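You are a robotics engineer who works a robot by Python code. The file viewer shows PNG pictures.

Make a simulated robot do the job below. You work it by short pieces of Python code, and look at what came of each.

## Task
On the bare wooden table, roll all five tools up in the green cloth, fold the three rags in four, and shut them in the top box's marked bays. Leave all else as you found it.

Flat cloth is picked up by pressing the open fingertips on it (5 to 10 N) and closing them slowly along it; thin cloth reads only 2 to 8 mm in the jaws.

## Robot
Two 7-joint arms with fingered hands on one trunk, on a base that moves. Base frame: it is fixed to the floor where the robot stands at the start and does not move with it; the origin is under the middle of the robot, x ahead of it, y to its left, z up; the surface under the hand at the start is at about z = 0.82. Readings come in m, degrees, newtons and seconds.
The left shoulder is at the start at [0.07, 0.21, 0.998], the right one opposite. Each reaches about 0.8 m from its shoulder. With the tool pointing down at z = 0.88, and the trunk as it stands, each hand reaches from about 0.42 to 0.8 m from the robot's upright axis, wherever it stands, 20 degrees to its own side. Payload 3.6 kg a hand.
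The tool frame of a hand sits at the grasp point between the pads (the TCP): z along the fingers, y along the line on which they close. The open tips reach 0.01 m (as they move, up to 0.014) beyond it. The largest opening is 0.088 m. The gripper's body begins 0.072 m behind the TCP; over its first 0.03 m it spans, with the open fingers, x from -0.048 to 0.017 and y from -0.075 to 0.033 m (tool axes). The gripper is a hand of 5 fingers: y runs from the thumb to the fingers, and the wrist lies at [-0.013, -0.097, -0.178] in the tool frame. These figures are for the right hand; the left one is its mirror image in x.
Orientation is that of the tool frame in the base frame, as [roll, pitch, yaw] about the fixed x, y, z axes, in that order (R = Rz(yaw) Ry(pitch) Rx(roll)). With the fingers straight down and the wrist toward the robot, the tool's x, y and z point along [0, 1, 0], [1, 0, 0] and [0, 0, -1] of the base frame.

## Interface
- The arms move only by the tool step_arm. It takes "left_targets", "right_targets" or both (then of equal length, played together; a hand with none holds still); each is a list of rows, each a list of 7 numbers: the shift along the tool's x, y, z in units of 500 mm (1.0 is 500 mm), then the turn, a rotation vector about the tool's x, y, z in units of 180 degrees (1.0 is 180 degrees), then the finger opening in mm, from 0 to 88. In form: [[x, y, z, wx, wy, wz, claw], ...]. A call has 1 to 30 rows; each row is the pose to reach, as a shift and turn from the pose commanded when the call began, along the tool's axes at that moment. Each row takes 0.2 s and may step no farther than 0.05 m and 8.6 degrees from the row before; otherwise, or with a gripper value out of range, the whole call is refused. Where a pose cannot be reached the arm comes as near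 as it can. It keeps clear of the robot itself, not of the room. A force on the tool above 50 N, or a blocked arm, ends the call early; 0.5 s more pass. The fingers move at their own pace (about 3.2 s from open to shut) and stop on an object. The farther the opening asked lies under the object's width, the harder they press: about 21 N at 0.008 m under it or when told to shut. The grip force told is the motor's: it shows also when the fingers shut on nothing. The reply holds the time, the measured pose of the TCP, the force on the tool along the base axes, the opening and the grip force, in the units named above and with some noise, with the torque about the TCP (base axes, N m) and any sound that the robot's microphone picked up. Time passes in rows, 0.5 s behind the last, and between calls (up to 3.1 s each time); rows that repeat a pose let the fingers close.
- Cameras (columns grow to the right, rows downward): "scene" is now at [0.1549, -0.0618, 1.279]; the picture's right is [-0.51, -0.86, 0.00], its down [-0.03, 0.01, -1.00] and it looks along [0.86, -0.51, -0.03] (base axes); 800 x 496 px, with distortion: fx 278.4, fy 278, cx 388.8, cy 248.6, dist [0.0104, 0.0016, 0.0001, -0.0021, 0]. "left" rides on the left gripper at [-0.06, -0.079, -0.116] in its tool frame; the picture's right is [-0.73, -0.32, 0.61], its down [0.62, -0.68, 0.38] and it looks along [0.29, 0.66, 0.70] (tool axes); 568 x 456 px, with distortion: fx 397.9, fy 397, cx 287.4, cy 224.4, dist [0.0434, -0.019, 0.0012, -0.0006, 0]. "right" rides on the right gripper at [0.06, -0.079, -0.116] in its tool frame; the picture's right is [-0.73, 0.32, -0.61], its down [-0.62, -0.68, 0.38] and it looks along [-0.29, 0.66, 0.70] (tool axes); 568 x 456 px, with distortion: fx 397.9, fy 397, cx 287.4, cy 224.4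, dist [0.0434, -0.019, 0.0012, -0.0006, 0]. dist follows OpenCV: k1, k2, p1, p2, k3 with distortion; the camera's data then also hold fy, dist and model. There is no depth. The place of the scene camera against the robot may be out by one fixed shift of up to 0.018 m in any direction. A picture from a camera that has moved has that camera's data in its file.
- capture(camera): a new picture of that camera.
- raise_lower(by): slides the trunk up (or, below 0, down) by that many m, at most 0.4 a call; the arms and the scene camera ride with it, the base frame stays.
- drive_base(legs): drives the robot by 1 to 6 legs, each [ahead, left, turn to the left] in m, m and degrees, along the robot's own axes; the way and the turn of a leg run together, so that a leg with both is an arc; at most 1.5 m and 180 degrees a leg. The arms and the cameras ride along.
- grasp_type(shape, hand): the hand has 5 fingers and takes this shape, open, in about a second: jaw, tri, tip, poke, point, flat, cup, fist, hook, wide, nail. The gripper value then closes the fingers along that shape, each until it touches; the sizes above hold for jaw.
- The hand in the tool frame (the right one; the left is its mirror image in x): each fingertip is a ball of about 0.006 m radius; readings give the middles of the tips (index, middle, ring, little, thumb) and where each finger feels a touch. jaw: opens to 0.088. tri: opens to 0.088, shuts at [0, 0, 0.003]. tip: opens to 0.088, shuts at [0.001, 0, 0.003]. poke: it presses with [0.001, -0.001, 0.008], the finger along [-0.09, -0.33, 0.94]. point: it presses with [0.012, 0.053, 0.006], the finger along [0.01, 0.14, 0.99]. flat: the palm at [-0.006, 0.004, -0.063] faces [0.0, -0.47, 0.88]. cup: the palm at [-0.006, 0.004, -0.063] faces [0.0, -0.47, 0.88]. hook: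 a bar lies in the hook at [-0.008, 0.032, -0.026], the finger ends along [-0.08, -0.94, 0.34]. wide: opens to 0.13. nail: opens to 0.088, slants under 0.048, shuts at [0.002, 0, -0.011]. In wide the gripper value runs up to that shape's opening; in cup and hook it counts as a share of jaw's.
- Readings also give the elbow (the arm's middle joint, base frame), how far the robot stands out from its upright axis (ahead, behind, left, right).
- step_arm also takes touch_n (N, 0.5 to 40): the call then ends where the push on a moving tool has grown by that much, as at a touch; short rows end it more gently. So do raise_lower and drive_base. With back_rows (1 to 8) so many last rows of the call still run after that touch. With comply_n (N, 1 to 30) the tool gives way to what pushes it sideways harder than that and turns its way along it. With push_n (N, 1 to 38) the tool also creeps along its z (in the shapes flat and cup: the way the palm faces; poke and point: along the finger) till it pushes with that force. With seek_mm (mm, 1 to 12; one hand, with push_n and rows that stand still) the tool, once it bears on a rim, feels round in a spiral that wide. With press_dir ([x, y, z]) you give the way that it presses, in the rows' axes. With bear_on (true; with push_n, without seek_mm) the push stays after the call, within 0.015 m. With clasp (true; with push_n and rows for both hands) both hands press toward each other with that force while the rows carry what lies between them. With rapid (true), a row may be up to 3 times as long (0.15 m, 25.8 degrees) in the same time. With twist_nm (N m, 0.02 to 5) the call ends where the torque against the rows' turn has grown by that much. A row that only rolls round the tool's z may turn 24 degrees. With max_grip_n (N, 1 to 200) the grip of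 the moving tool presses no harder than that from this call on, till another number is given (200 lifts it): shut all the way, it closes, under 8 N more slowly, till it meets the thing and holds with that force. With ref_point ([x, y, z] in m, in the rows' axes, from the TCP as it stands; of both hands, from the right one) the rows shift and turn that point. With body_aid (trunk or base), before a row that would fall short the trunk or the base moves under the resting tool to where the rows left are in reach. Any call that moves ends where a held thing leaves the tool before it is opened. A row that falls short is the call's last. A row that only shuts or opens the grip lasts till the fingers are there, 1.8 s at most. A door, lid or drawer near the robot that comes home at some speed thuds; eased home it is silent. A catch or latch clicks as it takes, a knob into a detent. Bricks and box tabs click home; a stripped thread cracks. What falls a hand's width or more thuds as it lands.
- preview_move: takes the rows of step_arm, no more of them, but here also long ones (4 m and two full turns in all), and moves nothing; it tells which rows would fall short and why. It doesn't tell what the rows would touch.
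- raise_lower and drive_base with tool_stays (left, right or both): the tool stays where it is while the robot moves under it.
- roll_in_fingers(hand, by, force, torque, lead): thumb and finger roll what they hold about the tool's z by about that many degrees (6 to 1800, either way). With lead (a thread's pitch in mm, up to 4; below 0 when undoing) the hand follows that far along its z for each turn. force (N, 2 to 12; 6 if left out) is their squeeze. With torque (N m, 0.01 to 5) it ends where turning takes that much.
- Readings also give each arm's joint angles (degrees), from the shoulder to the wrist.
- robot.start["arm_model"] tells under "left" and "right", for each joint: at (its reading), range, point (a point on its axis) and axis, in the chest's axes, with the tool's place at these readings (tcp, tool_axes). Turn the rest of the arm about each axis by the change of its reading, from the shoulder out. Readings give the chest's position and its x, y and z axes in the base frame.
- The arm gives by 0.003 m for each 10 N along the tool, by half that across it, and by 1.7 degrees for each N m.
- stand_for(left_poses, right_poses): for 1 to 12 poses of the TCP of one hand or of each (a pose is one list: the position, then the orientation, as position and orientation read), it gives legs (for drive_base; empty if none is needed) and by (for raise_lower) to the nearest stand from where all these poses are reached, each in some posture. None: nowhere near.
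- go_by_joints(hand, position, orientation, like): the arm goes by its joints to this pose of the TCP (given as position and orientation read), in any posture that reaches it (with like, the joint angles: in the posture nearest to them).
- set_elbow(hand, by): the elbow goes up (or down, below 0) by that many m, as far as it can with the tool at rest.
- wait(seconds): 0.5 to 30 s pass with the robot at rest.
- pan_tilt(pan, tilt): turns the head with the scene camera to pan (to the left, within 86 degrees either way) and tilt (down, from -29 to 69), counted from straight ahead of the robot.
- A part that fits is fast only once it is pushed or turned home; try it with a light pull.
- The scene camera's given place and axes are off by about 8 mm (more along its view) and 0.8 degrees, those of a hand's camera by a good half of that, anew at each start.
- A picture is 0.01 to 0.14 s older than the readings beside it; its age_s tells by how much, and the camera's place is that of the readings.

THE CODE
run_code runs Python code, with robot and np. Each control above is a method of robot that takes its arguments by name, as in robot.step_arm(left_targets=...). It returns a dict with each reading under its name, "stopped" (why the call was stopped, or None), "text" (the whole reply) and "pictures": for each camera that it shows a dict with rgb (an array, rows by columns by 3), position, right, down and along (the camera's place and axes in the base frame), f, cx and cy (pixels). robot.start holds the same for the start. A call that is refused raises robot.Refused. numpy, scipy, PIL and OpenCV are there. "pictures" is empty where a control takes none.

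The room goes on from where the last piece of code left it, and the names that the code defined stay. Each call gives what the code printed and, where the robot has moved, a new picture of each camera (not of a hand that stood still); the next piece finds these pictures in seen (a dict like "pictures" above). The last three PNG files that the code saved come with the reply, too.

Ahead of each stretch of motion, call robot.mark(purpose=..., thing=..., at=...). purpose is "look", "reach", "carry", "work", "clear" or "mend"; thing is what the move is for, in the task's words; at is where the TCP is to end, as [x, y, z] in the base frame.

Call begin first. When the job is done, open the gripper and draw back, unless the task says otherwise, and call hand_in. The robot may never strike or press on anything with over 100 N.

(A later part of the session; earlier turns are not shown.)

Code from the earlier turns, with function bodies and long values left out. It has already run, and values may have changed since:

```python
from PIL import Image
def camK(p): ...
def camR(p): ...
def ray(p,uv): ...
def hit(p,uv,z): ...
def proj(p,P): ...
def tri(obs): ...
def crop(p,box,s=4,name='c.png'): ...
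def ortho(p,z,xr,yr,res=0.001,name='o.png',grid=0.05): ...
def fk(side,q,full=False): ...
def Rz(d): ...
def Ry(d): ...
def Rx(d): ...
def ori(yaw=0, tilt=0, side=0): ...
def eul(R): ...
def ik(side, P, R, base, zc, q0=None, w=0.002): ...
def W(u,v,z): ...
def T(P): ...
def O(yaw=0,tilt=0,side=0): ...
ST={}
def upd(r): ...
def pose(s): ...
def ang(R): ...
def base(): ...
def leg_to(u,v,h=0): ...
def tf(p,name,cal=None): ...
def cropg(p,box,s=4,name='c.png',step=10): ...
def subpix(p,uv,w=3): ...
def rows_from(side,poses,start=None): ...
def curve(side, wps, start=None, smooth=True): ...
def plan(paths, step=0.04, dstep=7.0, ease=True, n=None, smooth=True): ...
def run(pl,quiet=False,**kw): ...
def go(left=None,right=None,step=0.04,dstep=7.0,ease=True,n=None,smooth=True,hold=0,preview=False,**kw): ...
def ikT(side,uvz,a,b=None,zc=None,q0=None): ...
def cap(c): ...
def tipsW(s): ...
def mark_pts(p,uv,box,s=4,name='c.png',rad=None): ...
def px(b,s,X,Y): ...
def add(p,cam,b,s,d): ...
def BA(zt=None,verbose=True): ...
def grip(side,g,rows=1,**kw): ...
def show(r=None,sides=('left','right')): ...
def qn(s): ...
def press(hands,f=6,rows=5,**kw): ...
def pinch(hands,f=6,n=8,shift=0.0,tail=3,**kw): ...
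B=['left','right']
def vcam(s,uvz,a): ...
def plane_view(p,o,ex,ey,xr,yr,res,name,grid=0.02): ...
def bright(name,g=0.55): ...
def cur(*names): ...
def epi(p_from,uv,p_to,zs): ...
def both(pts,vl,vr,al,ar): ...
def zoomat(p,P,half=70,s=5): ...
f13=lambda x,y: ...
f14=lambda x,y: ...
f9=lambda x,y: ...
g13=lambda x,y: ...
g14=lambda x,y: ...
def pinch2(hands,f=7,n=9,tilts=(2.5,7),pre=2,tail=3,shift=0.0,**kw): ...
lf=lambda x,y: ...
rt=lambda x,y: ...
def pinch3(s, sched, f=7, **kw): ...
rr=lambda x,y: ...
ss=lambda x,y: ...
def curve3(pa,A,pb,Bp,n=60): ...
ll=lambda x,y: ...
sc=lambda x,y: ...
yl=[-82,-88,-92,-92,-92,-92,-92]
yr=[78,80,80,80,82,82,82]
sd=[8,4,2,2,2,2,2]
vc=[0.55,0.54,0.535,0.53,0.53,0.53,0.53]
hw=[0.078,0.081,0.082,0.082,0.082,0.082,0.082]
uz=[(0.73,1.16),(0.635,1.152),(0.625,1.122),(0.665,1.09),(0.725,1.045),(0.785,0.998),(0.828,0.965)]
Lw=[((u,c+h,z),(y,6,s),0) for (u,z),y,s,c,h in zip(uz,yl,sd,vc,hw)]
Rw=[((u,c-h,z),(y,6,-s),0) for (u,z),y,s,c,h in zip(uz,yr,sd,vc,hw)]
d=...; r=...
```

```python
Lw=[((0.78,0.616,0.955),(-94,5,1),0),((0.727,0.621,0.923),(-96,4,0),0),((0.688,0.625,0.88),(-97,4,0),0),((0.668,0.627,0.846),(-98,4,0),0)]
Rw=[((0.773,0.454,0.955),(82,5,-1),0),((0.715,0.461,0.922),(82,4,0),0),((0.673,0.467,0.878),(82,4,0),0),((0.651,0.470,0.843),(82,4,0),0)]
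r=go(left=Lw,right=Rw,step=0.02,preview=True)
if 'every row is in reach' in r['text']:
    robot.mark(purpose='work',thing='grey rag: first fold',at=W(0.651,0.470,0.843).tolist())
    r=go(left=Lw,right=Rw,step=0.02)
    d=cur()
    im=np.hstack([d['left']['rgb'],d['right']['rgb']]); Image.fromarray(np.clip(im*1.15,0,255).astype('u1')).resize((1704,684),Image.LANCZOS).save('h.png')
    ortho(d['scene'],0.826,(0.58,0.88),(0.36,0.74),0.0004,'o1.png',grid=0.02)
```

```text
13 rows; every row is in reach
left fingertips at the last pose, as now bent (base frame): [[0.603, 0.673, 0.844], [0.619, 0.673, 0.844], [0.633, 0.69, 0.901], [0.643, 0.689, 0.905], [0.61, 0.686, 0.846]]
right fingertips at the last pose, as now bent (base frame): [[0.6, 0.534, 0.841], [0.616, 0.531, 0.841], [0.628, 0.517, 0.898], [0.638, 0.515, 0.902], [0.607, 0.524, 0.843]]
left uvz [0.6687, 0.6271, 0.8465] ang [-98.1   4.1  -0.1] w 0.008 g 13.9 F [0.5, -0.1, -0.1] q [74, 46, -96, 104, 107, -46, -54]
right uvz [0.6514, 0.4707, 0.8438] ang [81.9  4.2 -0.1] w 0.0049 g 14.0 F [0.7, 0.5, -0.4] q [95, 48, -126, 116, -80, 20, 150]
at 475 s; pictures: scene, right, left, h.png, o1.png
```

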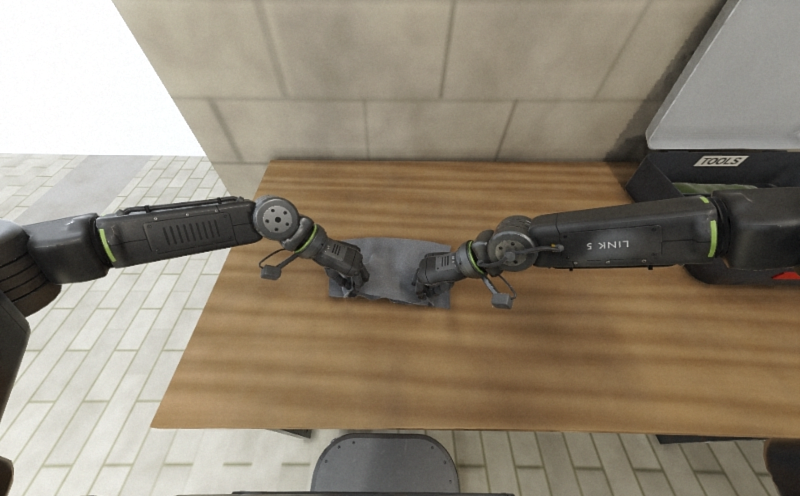

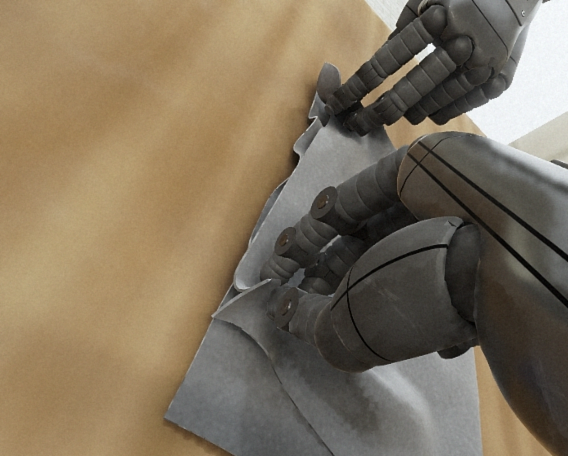

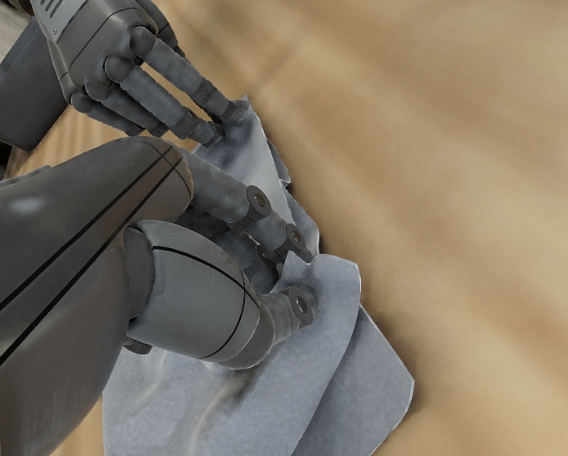

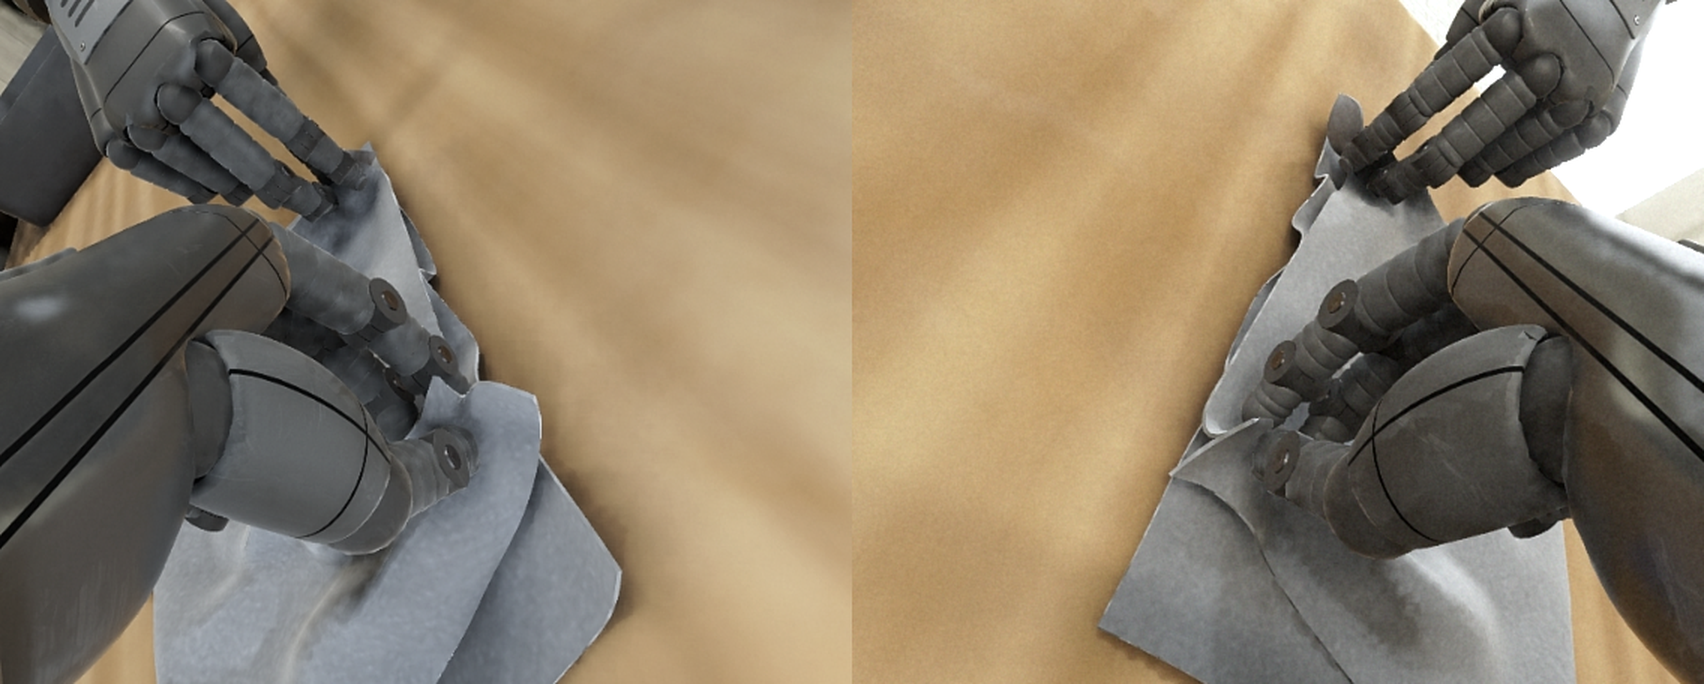

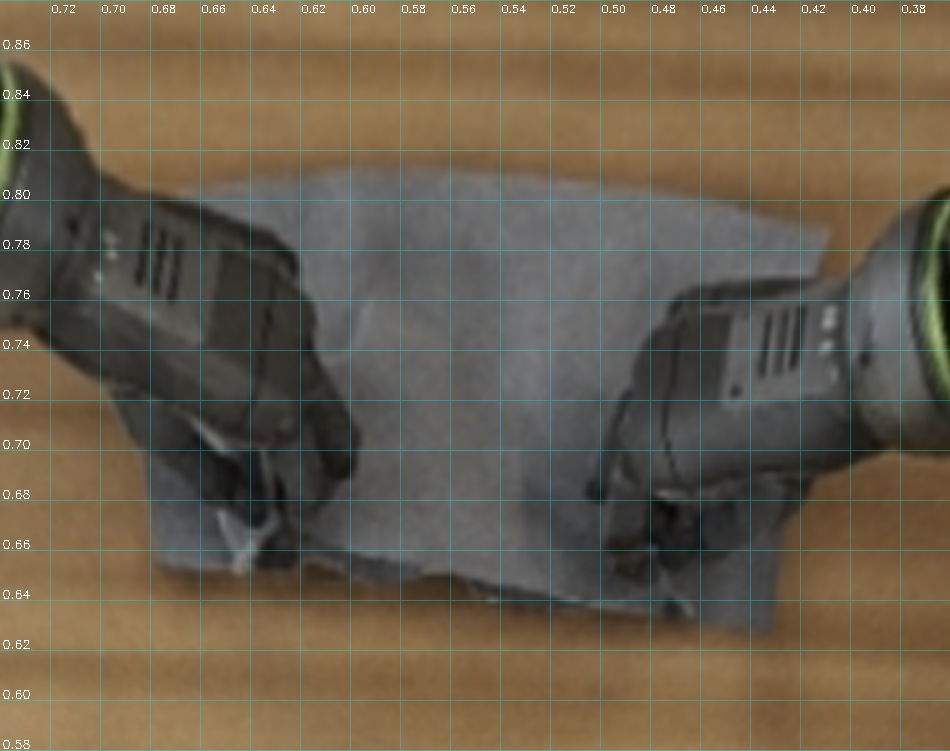

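```python
robot.mark(purpose='clear',thing='grey rag',at=W(0.68,0.46,0.925).tolist())
r=go(left=[((0.671,0.645,0.846),None,40)],right=[((0.649,0.452,0.843),None,40)],n=7,ease=False)
r=go(left=[((0.672,0.655,0.878),(-95,3,0),44),((0.675,0.665,0.93),(-88,2,0),44)],right=[((0.655,0.444,0.875),(82,3,0),44),((0.70,0.43,0.93),(82,2,0),44)],step=0.03)
d=cur()
im=np.hstack([d['left']['rgb'],d['right']['rgb']]); Image.fromarray(np.clip(im*1.15,0,255).astype('u1')).resize((1704,684),Image.LANCZOS).save('h.png')
ortho(d['scene'],0.826,(0.58,0.88),(0.36,0.74),0.0004,'o1.png',grid=0.02)
a=ortho(d['left'],0.826,(0.58,0.88),(0.36,0.74),0.0004,'o2.png',grid=0.02)
```

```text
left uvz [0.6702, 0.645, 0.846] ang [-98.1   4.1  -0.1] w 0.0371 g 0.0 F [-0.1, -0.2, -0.3] q [73, 48, -95, 104, 109, -48, -57]
right uvz [0.649, 0.4525, 0.8429] ang [81.9  4.2 -0.1] w 0.0393 g 0.1 F [0.1, 0.8, -0.5] q [94, 51, -125, 116, -77, 22, 145]
left uvz [0.675, 0.6648, 0.9298] ang [-87.9   2.    0.2] w 0.0423 g 0.0 F [0.0, -0.3, -0.3] q [84, 55, -94, 114, 106, -50, -38]
right uvz [0.6997, 0.4306, 0.9298] ang [82.2  1.8  0.3] w 0.0427 g 0.0 F [-0.1, 0.4, -0.6] q [102, 53, -116, 110, -62, 40, 137]
at 479 s; pictures: scene, right, left, h.png, o1.png, o2.png
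```

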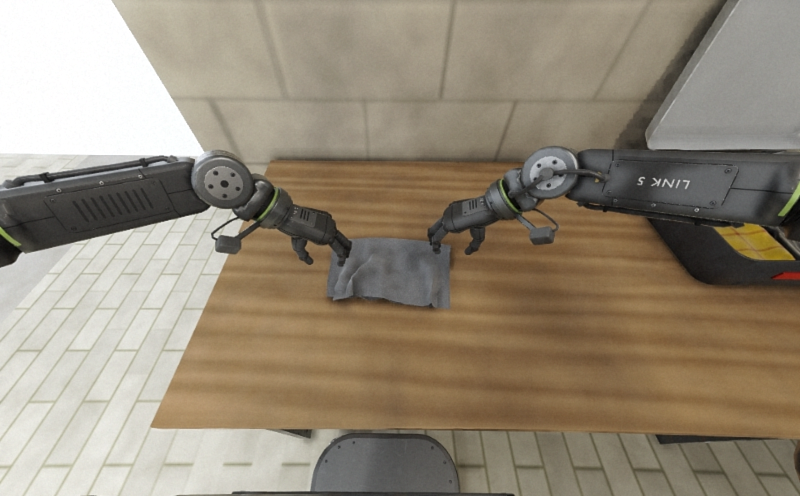

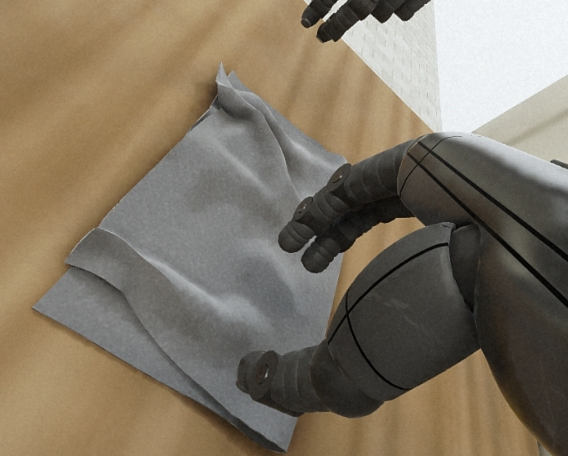

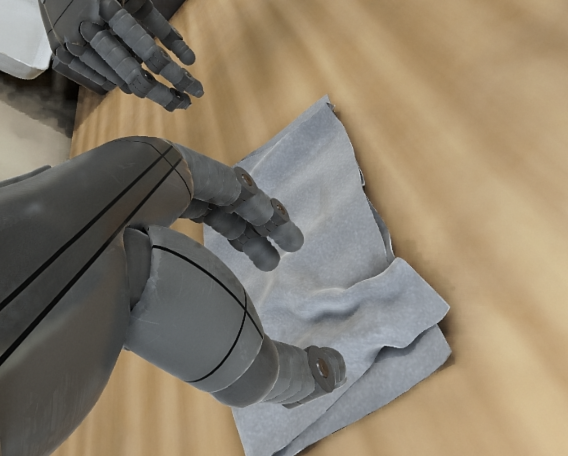

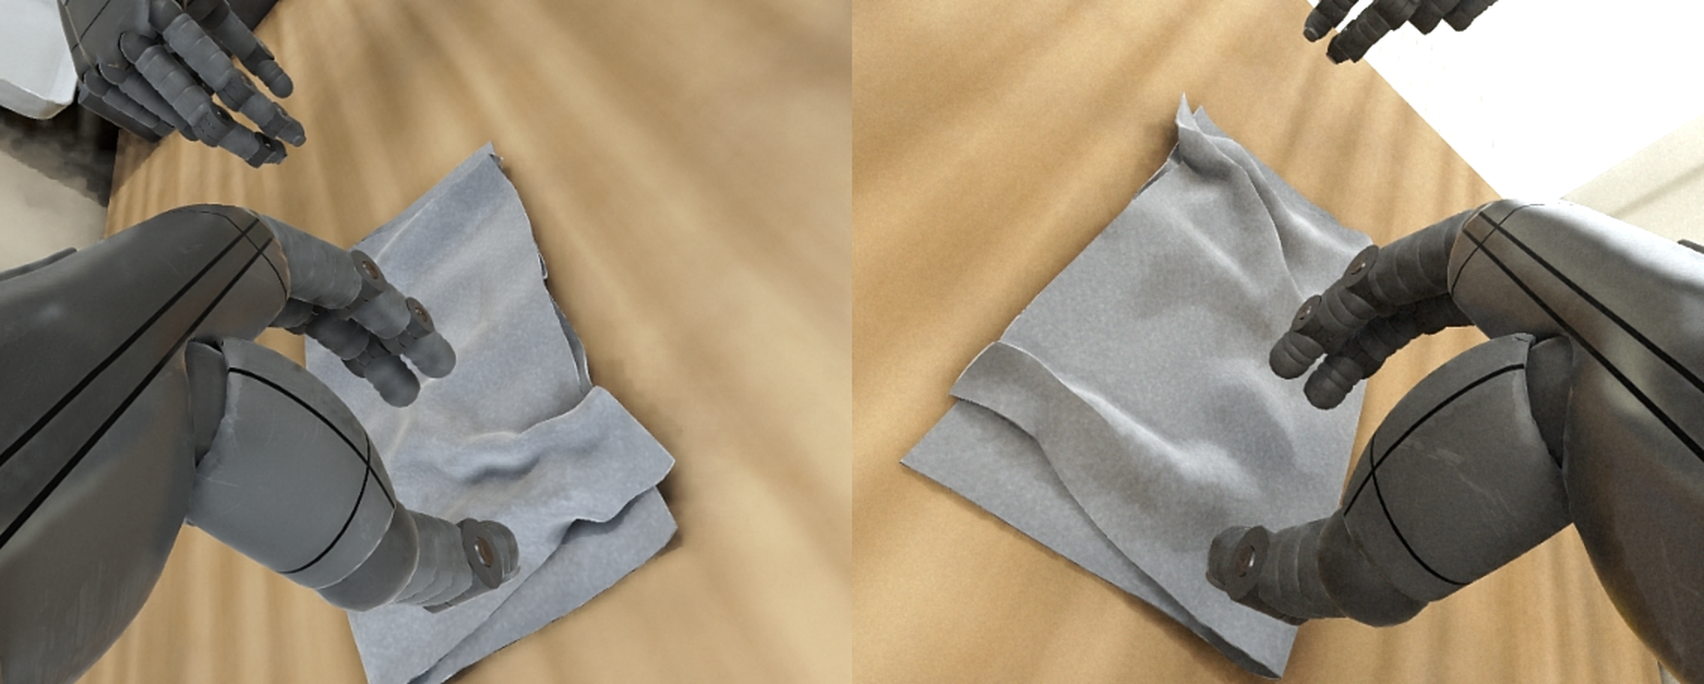

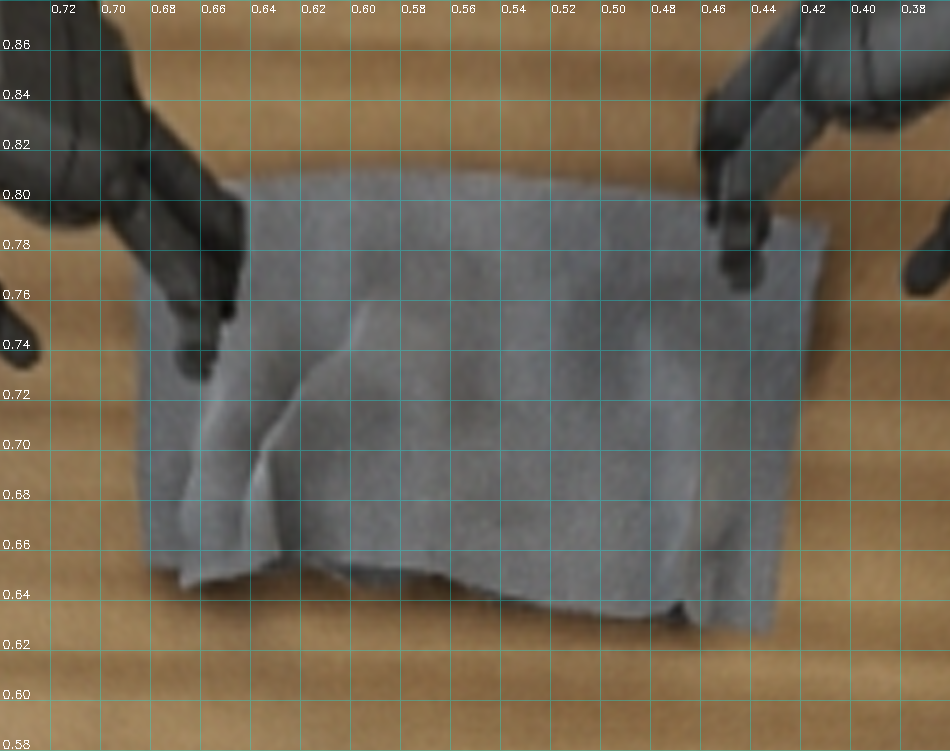

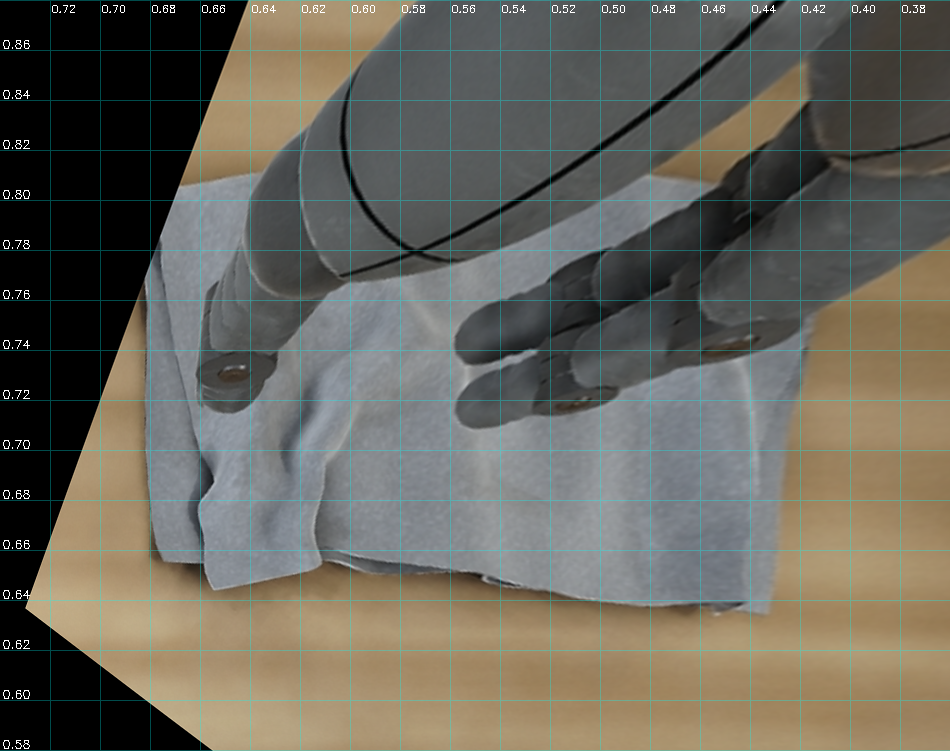

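```python
Lw=[((0.671,0.585,0.885),(-89,1,0),44),((0.670,0.557,0.836),(-90,1,0),44)]
Rw=[((0.772,0.515,0.89),(86,1,0),44),((0.784,0.549,0.837),(88,1,0),44)]
r=go(left=Lw,right=Rw,preview=True)
if 'every row is in reach' in r['text']:
    robot.mark(purpose='reach',thing='grey rag, both ends of its centre line',at=W(0.784,0.549,0.832).tolist())
    r=go(left=Lw,right=Rw)
    r=press(B,7,4)
    for s in B: print(np.round([T(x) for x in tipsW(s)],4)[[0,1,4]])
    d=cur()
    im=np.hstack([d['left']['rgb'],d['right']['rgb']]); Image.fromarray(np.clip(im*1.15,0,255).astype('u1')).resize((1704,684),Image.LANCZOS).save('h.png')
```

```text
6 rows; every row is in reach
left fingertips at the last pose, as now bent (base frame): [[0.615, 0.586, 0.832], [0.629, 0.586, 0.832], [0.64, 0.622, 0.882], [0.649, 0.624, 0.888], [0.617, 0.641, 0.832]]
right fingertips at the last pose, as now bent (base frame): [[0.726, 0.642, 0.834], [0.74, 0.643, 0.834], [0.755, 0.61, 0.883], [0.764, 0.608, 0.889], [0.736, 0.587, 0.834]]
left uvz [0.6698, 0.5576, 0.8358] ang [-90.2   1.1  -0.1] w 0.0425 g 0.2 F [0.2, 0.0, -0.1] q [76, 34, -100, 104, 90, -40, -27]
right uvz [0.785, 0.5484, 0.8368] ang [87.6  0.8  0. ] w 0.0427 g 0.1 F [0.4, -0.1, -0.2] q [84, 22, -109, 74, -56, 41, 124]
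left uvz [0.6698, 0.557, 0.8317] ang [-90.2   1.    0.1] w 0.0432 g 0.0 F [0.2, 0.4, 7.5] q [75, 34, -101, 103, 90, -40, -27]
right uvz [0.7845, 0.5488, 0.83] ang [87.6  0.8 -0.1] w 0.0432 g 0.1 F [0.4, -0.3, 6.4] q [83, 22, -109, 72, -56, 40, 123]
   {'left_mean force': [0.04, 0.26, 2.98], 'right_mean force': [0.4, -0.05, 1.01]}
[[0.663 0.53  0.829]
 [0.676 0.529 0.828]
 [0.67  0.586 0.828]]
[[0.779 0.576 0.827]
 [0.792 0.576 0.827]
 [0.785 0.521 0.827]]
at 482 s; pictures: scene, right, left, h.png
```

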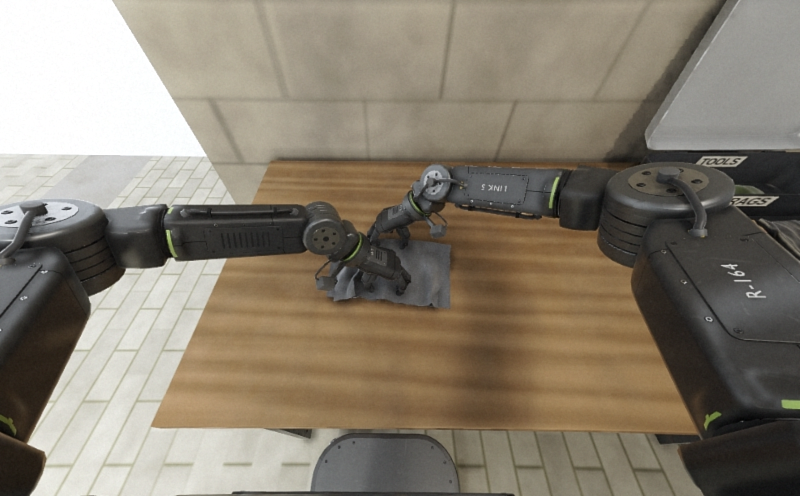

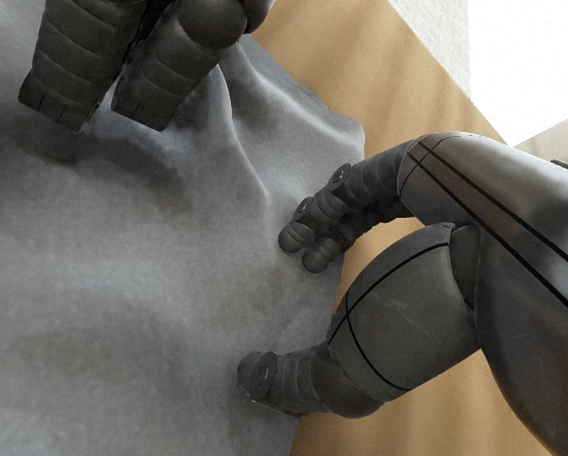

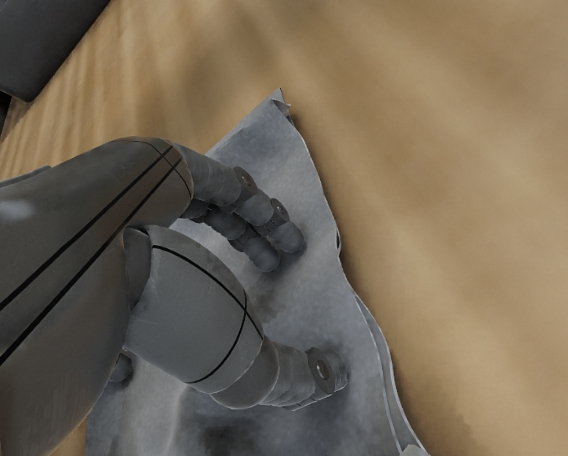

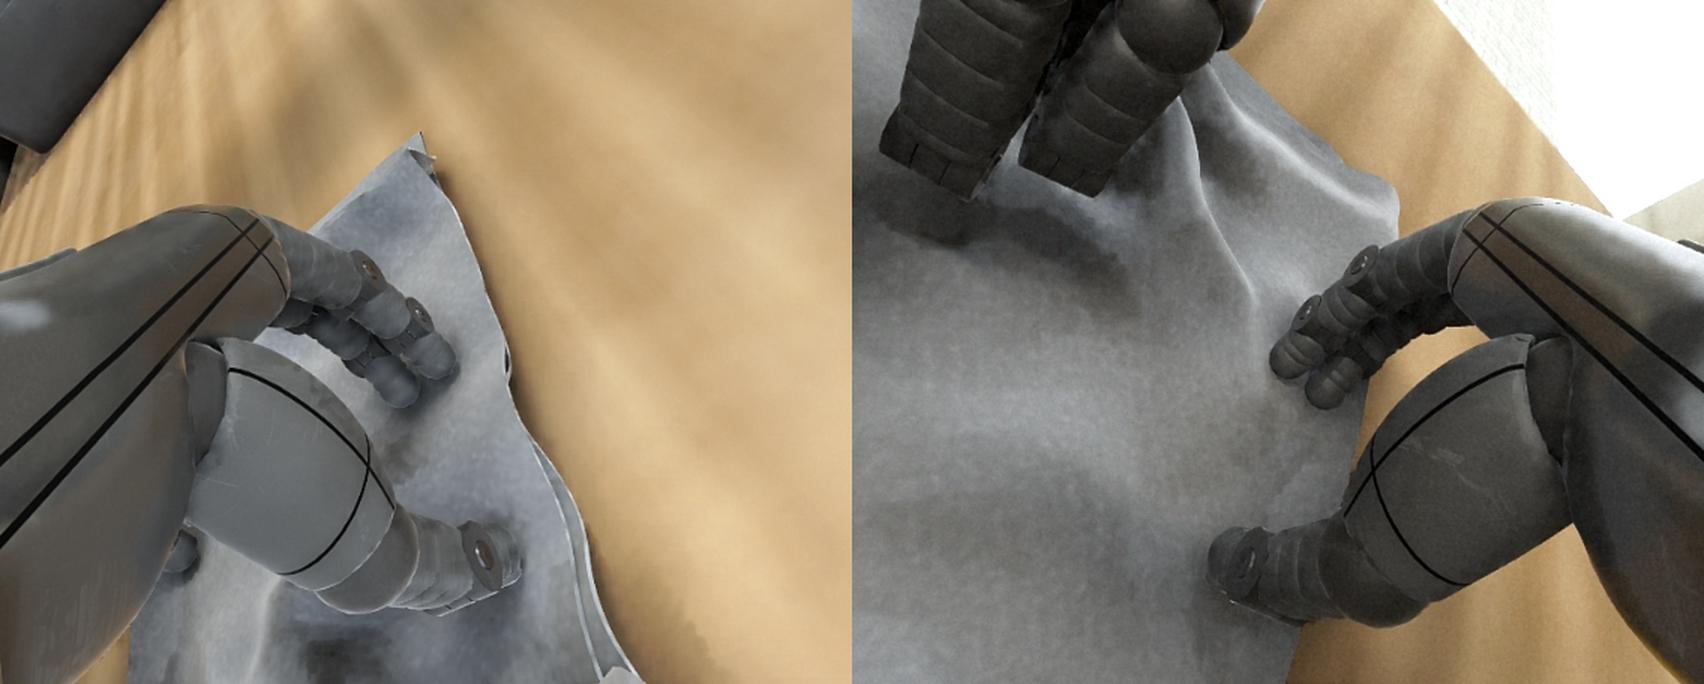

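```python
robot.mark(purpose='work',thing='grey rag: pinch its centre line',at=W(0.7845,0.549,0.83).tolist())
r=pinch(B,7,n=11,shift=0.0,max_grip_n=14)
if not r['stopped'] and min(ST['left_width'],ST['right_width'])>0.004:
    robot.mark(purpose='work',thing='grey rag: second fold, lift the centre line',at=W(0.7845,0.549,0.90).tolist())
    pl,pr=T(pose('left')[0]),T(pose('right')[0])
    r=go(left=[((pl[0],pl[1],0.90),None,0)],right=[((pr[0],pr[1],0.90),None,0)],step=0.02)
d=cur()
im=np.hstack([d['left']['rgb'],d['right']['rgb']]); Image.fromarray(np.clip(im*1.15,0,255).astype('u1')).resize((1704,684),Image.LANCZOS).save('h.png')
crop(d['scene'],(290,190,490,330),6,'c.png')
```

```text
left uvz [0.6701, 0.5565, 0.8304] ang [-90.2   1.1   0. ] w 0.009 g 13.7 F [1.1, 0.2, 8.2] q [75, 34, -100, 103, 90, -39, -28]
right uvz [0.7847, 0.549, 0.8292] ang [87.6  1.  -0.1] w 0.0099 g 13.9 F [1.1, 1.4, 7.2] q [83, 22, -109, 72, -56, 40, 122]
   {'left_mean force': [0.98, -0.34, 6.59], 'right_mean force': [0.24, 1.07, 6.75]}
left uvz [0.6702, 0.5576, 0.8971] ang [-90.1   0.9   0. ] w 0.0087 g 13.4 F [0.3, 0.0, -0.3] q [81, 36, -96, 108, 94, -46, -23]
right uvz [0.7848, 0.5487, 0.8966] ang [87.6  0.8  0. ] w 0.0099 g 14.2 F [0.3, 0.2, -0.6] q [91, 25, -109, 79, -55, 44, 129]
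at 487 s; pictures: scene, right, left, h.png, c.png
```

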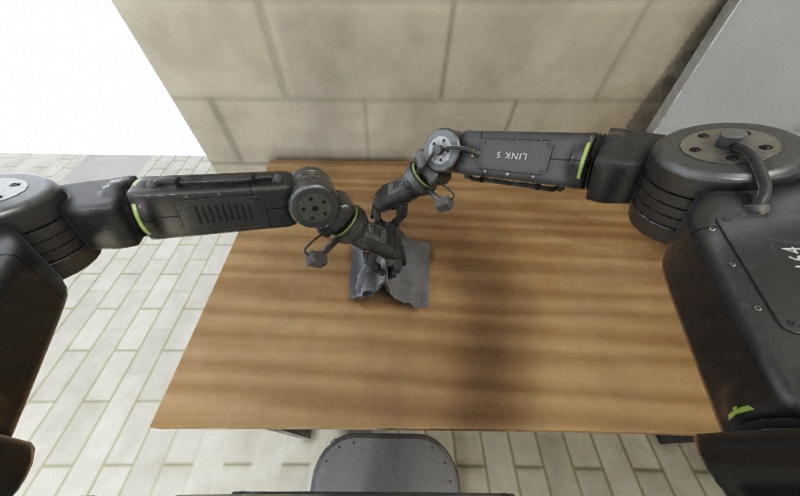

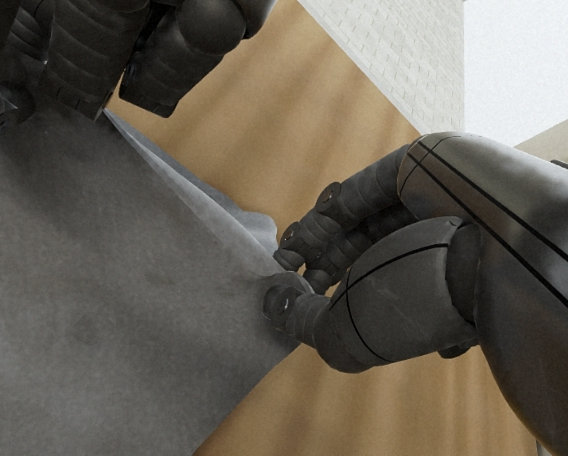

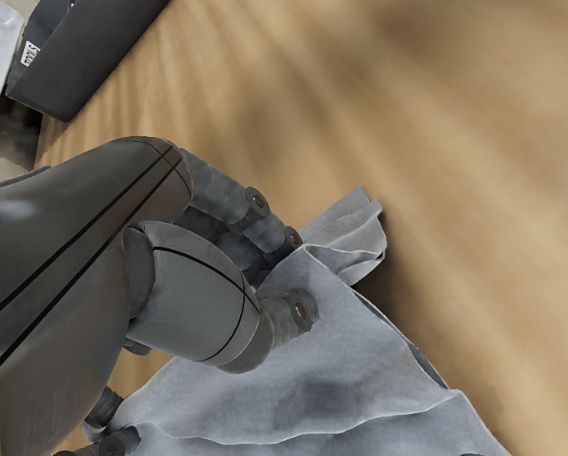

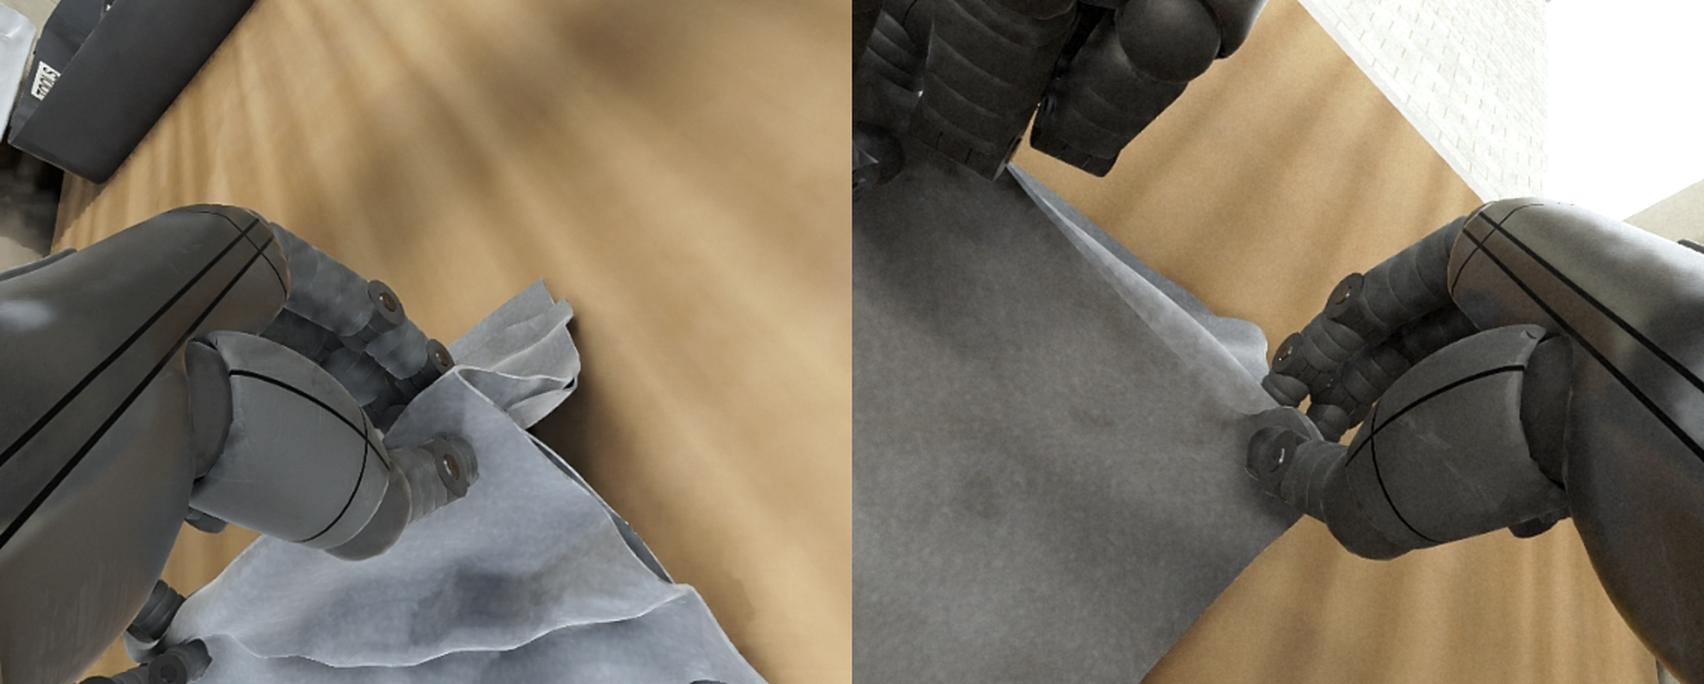

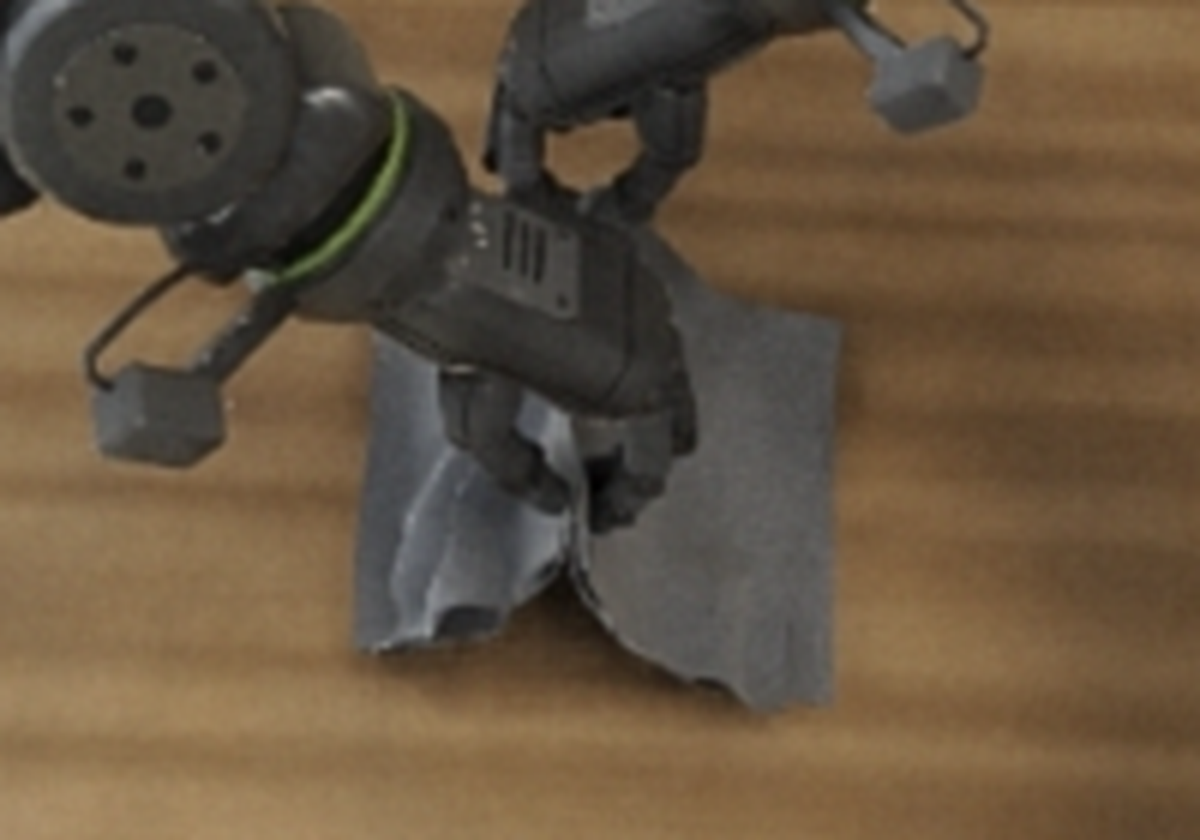

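```python
Lw=[((0.678,0.555,0.98),(-89,1,0),0),((0.722,0.545,1.08),(-86,1,0),0)]
Rw=[((0.7925,0.549,0.98),(89,1,0),0),((0.8368,0.545,1.08),(91,1,0),0)]
r=go(left=Lw,right=Rw,step=0.028,preview=True)
if 'every row is in reach' in r['text']:
    robot.mark(purpose='carry',thing='grey rag, folded in four',at=W(0.837,0.545,1.08).tolist())
    r=go(left=Lw,right=Rw,step=0.028)
    d=cur()
    im=np.hstack([d['left']['rgb'],d['right']['rgb']]); Image.fromarray(np.clip(im*1.15,0,255).astype('u1')).resize((1704,684),Image.LANCZOS).save('h.png')
    crop(d['scene'],(290,100,490,280),5,'c.png')
```

```text
8 rows; every row is in reach
left fingertips at the last pose, as now bent (base frame): [[0.666, 0.596, 1.078], [0.681, 0.598, 1.078], [0.692, 0.613, 1.134], [0.702, 0.616, 1.139], [0.67, 0.61, 1.08]]
right fingertips at the last pose, as now bent (base frame): [[0.777, 0.626, 1.078], [0.792, 0.625, 1.079], [0.807, 0.613, 1.135], [0.817, 0.613, 1.14], [0.784, 0.612, 1.08]]
left uvz [0.7217, 0.5447, 1.0799] ang [-86.3   0.9  -0.2] w 0.0087 g 14.2 F [0.4, -0.2, -0.7] q [98, 30, -84, 96, 111, -63, -21]
right uvz [0.836, 0.5447, 1.0808] ang [91.2  1.2  0. ] w 0.0099 g 14.2 F [0.4, 0.5, -0.4] q [104, 17, -99, 57, -45, 71, 123]
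at 491 s; pictures: scene, right, left, h.png, c.png
```

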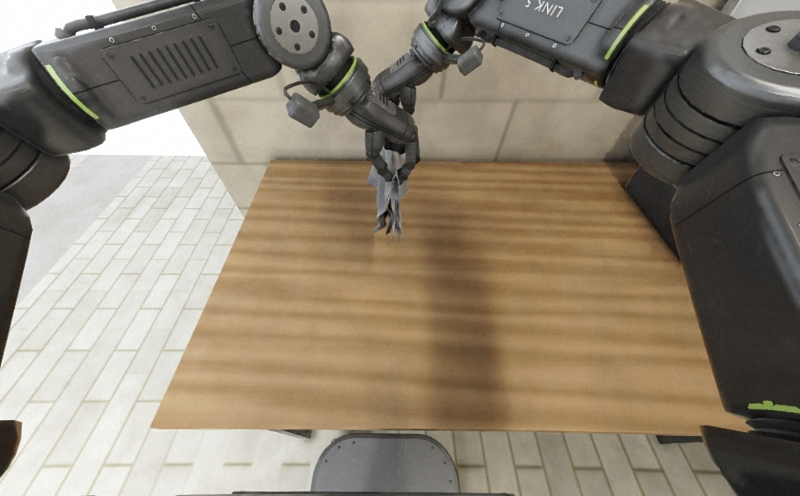

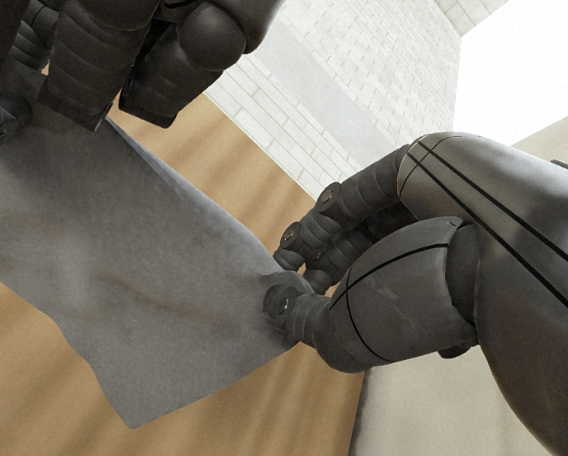

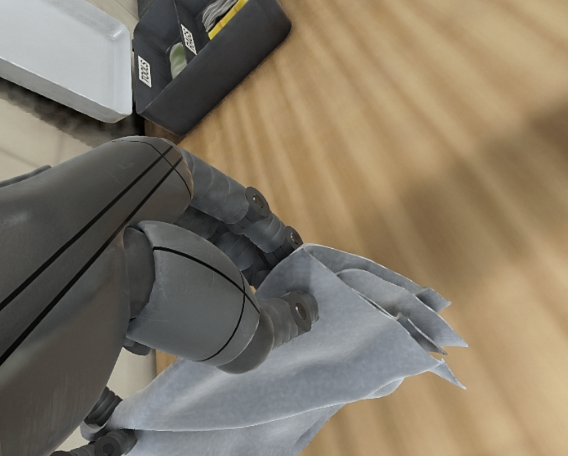

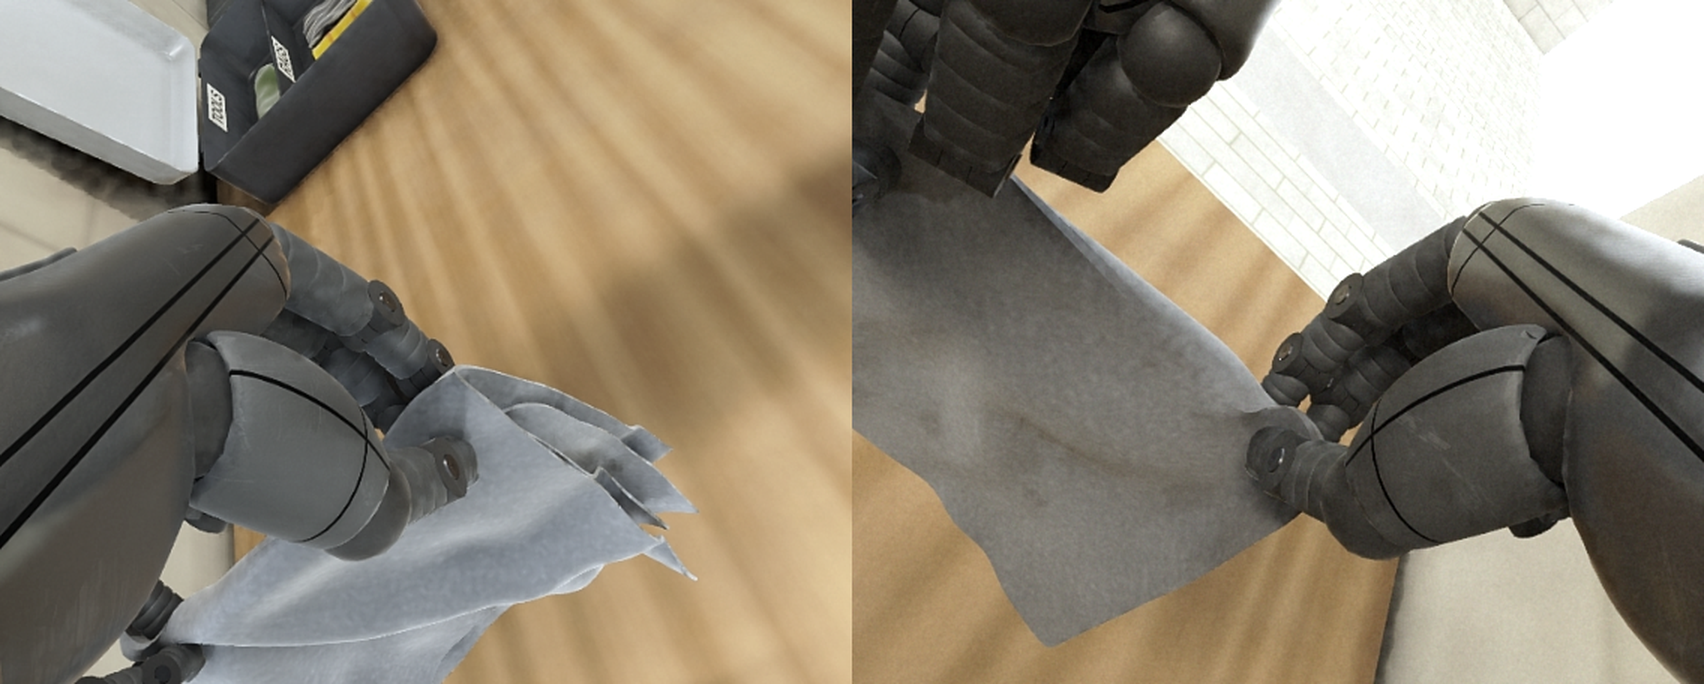

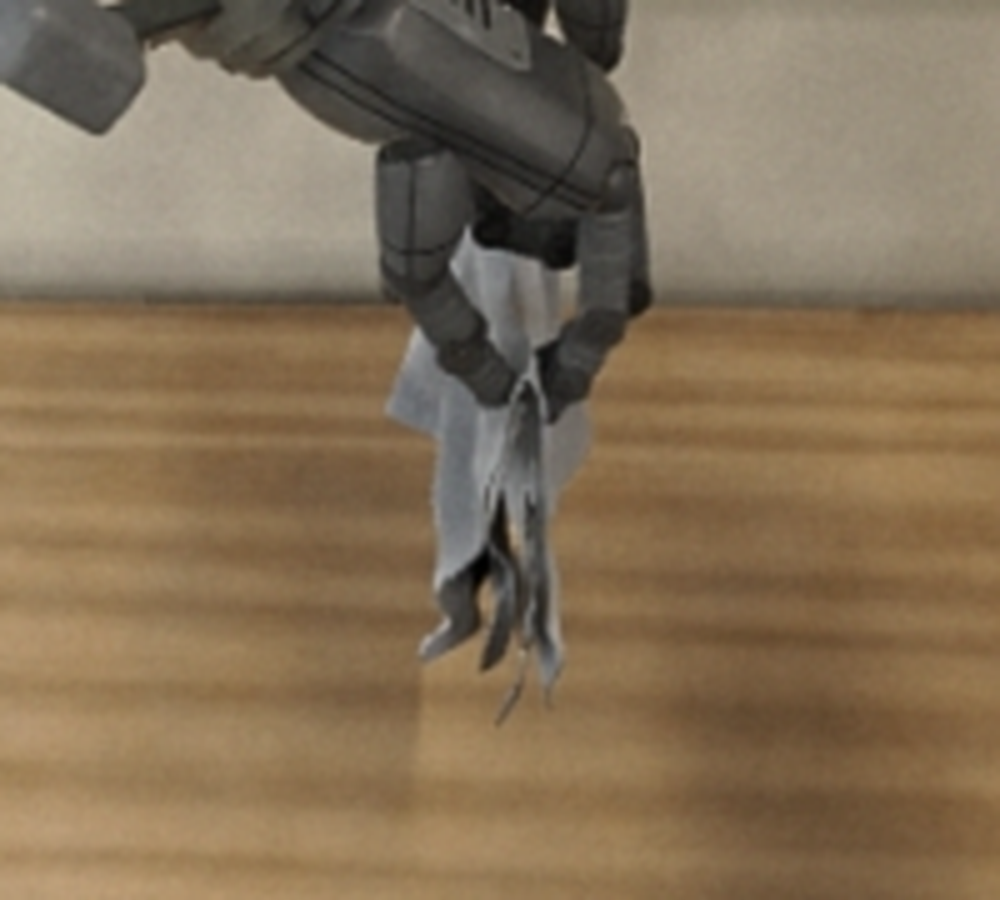

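```python
sc=lambda x,y:(290+x/5-.5,100+y/5-.5)
X1=tri([(d['scene'],sc(497,725)),(d['left'],lf(697,513))]); X2=tri([(d['scene'],sc(590,450)),(d['right'],rt(1050,645))]); print(X1,X2)
if min(X1[0][2],X2[0][2])>0.935:
    lg=leg_to(0.243,-0.15); print(lg)
    robot.mark(purpose='carry',thing='grey rag to the RAGS bay',at=W(0.84,-0.164,1.08).tolist())
    r=upd(robot.drive_base(legs=[lg])); show(r); print(base())
    d=cur()
    im=np.hstack([d['left']['rgb'],d['right']['rgb']]); Image.fromarray(np.clip(im*1.15,0,255).astype('u1')).resize((1704,684),Image.LANCZOS).save('h.png')
    ortho(d['scene'],0.84,(0.6,1.0),(-0.56,-0.05),0.0005,'o1.png')
```

```text
(array([0.696, 0.55 , 0.948]), [[1.8, -1.1], [6.1, 4.5]]) (array([0.852, 0.511, 0.939]), [[1.0, 0.5], [3.8, -3.3]])
[0.0032261892832764925, -0.7083269379981417, 0.0]
left uvz [0.7256, -0.162, 1.0798] ang [-85.6   0.7  -0.3] w 0.0087 g 13.9 F [0.2, -0.1, -0.6] q [98, 31, -84, 97, 111, -63, -21]
right uvz [0.8398, -0.1617, 1.0805] ang [91.3  1.4 -0.3] w 0.0099 g 14.2 F [0.5, 0.2, -0.3] q [104, 17, -99, 57, -45, 70, 123]
[ 0.241 -0.146  0.   ]
at 497 s; pictures: scene, right, left, h.png, o1.png
```

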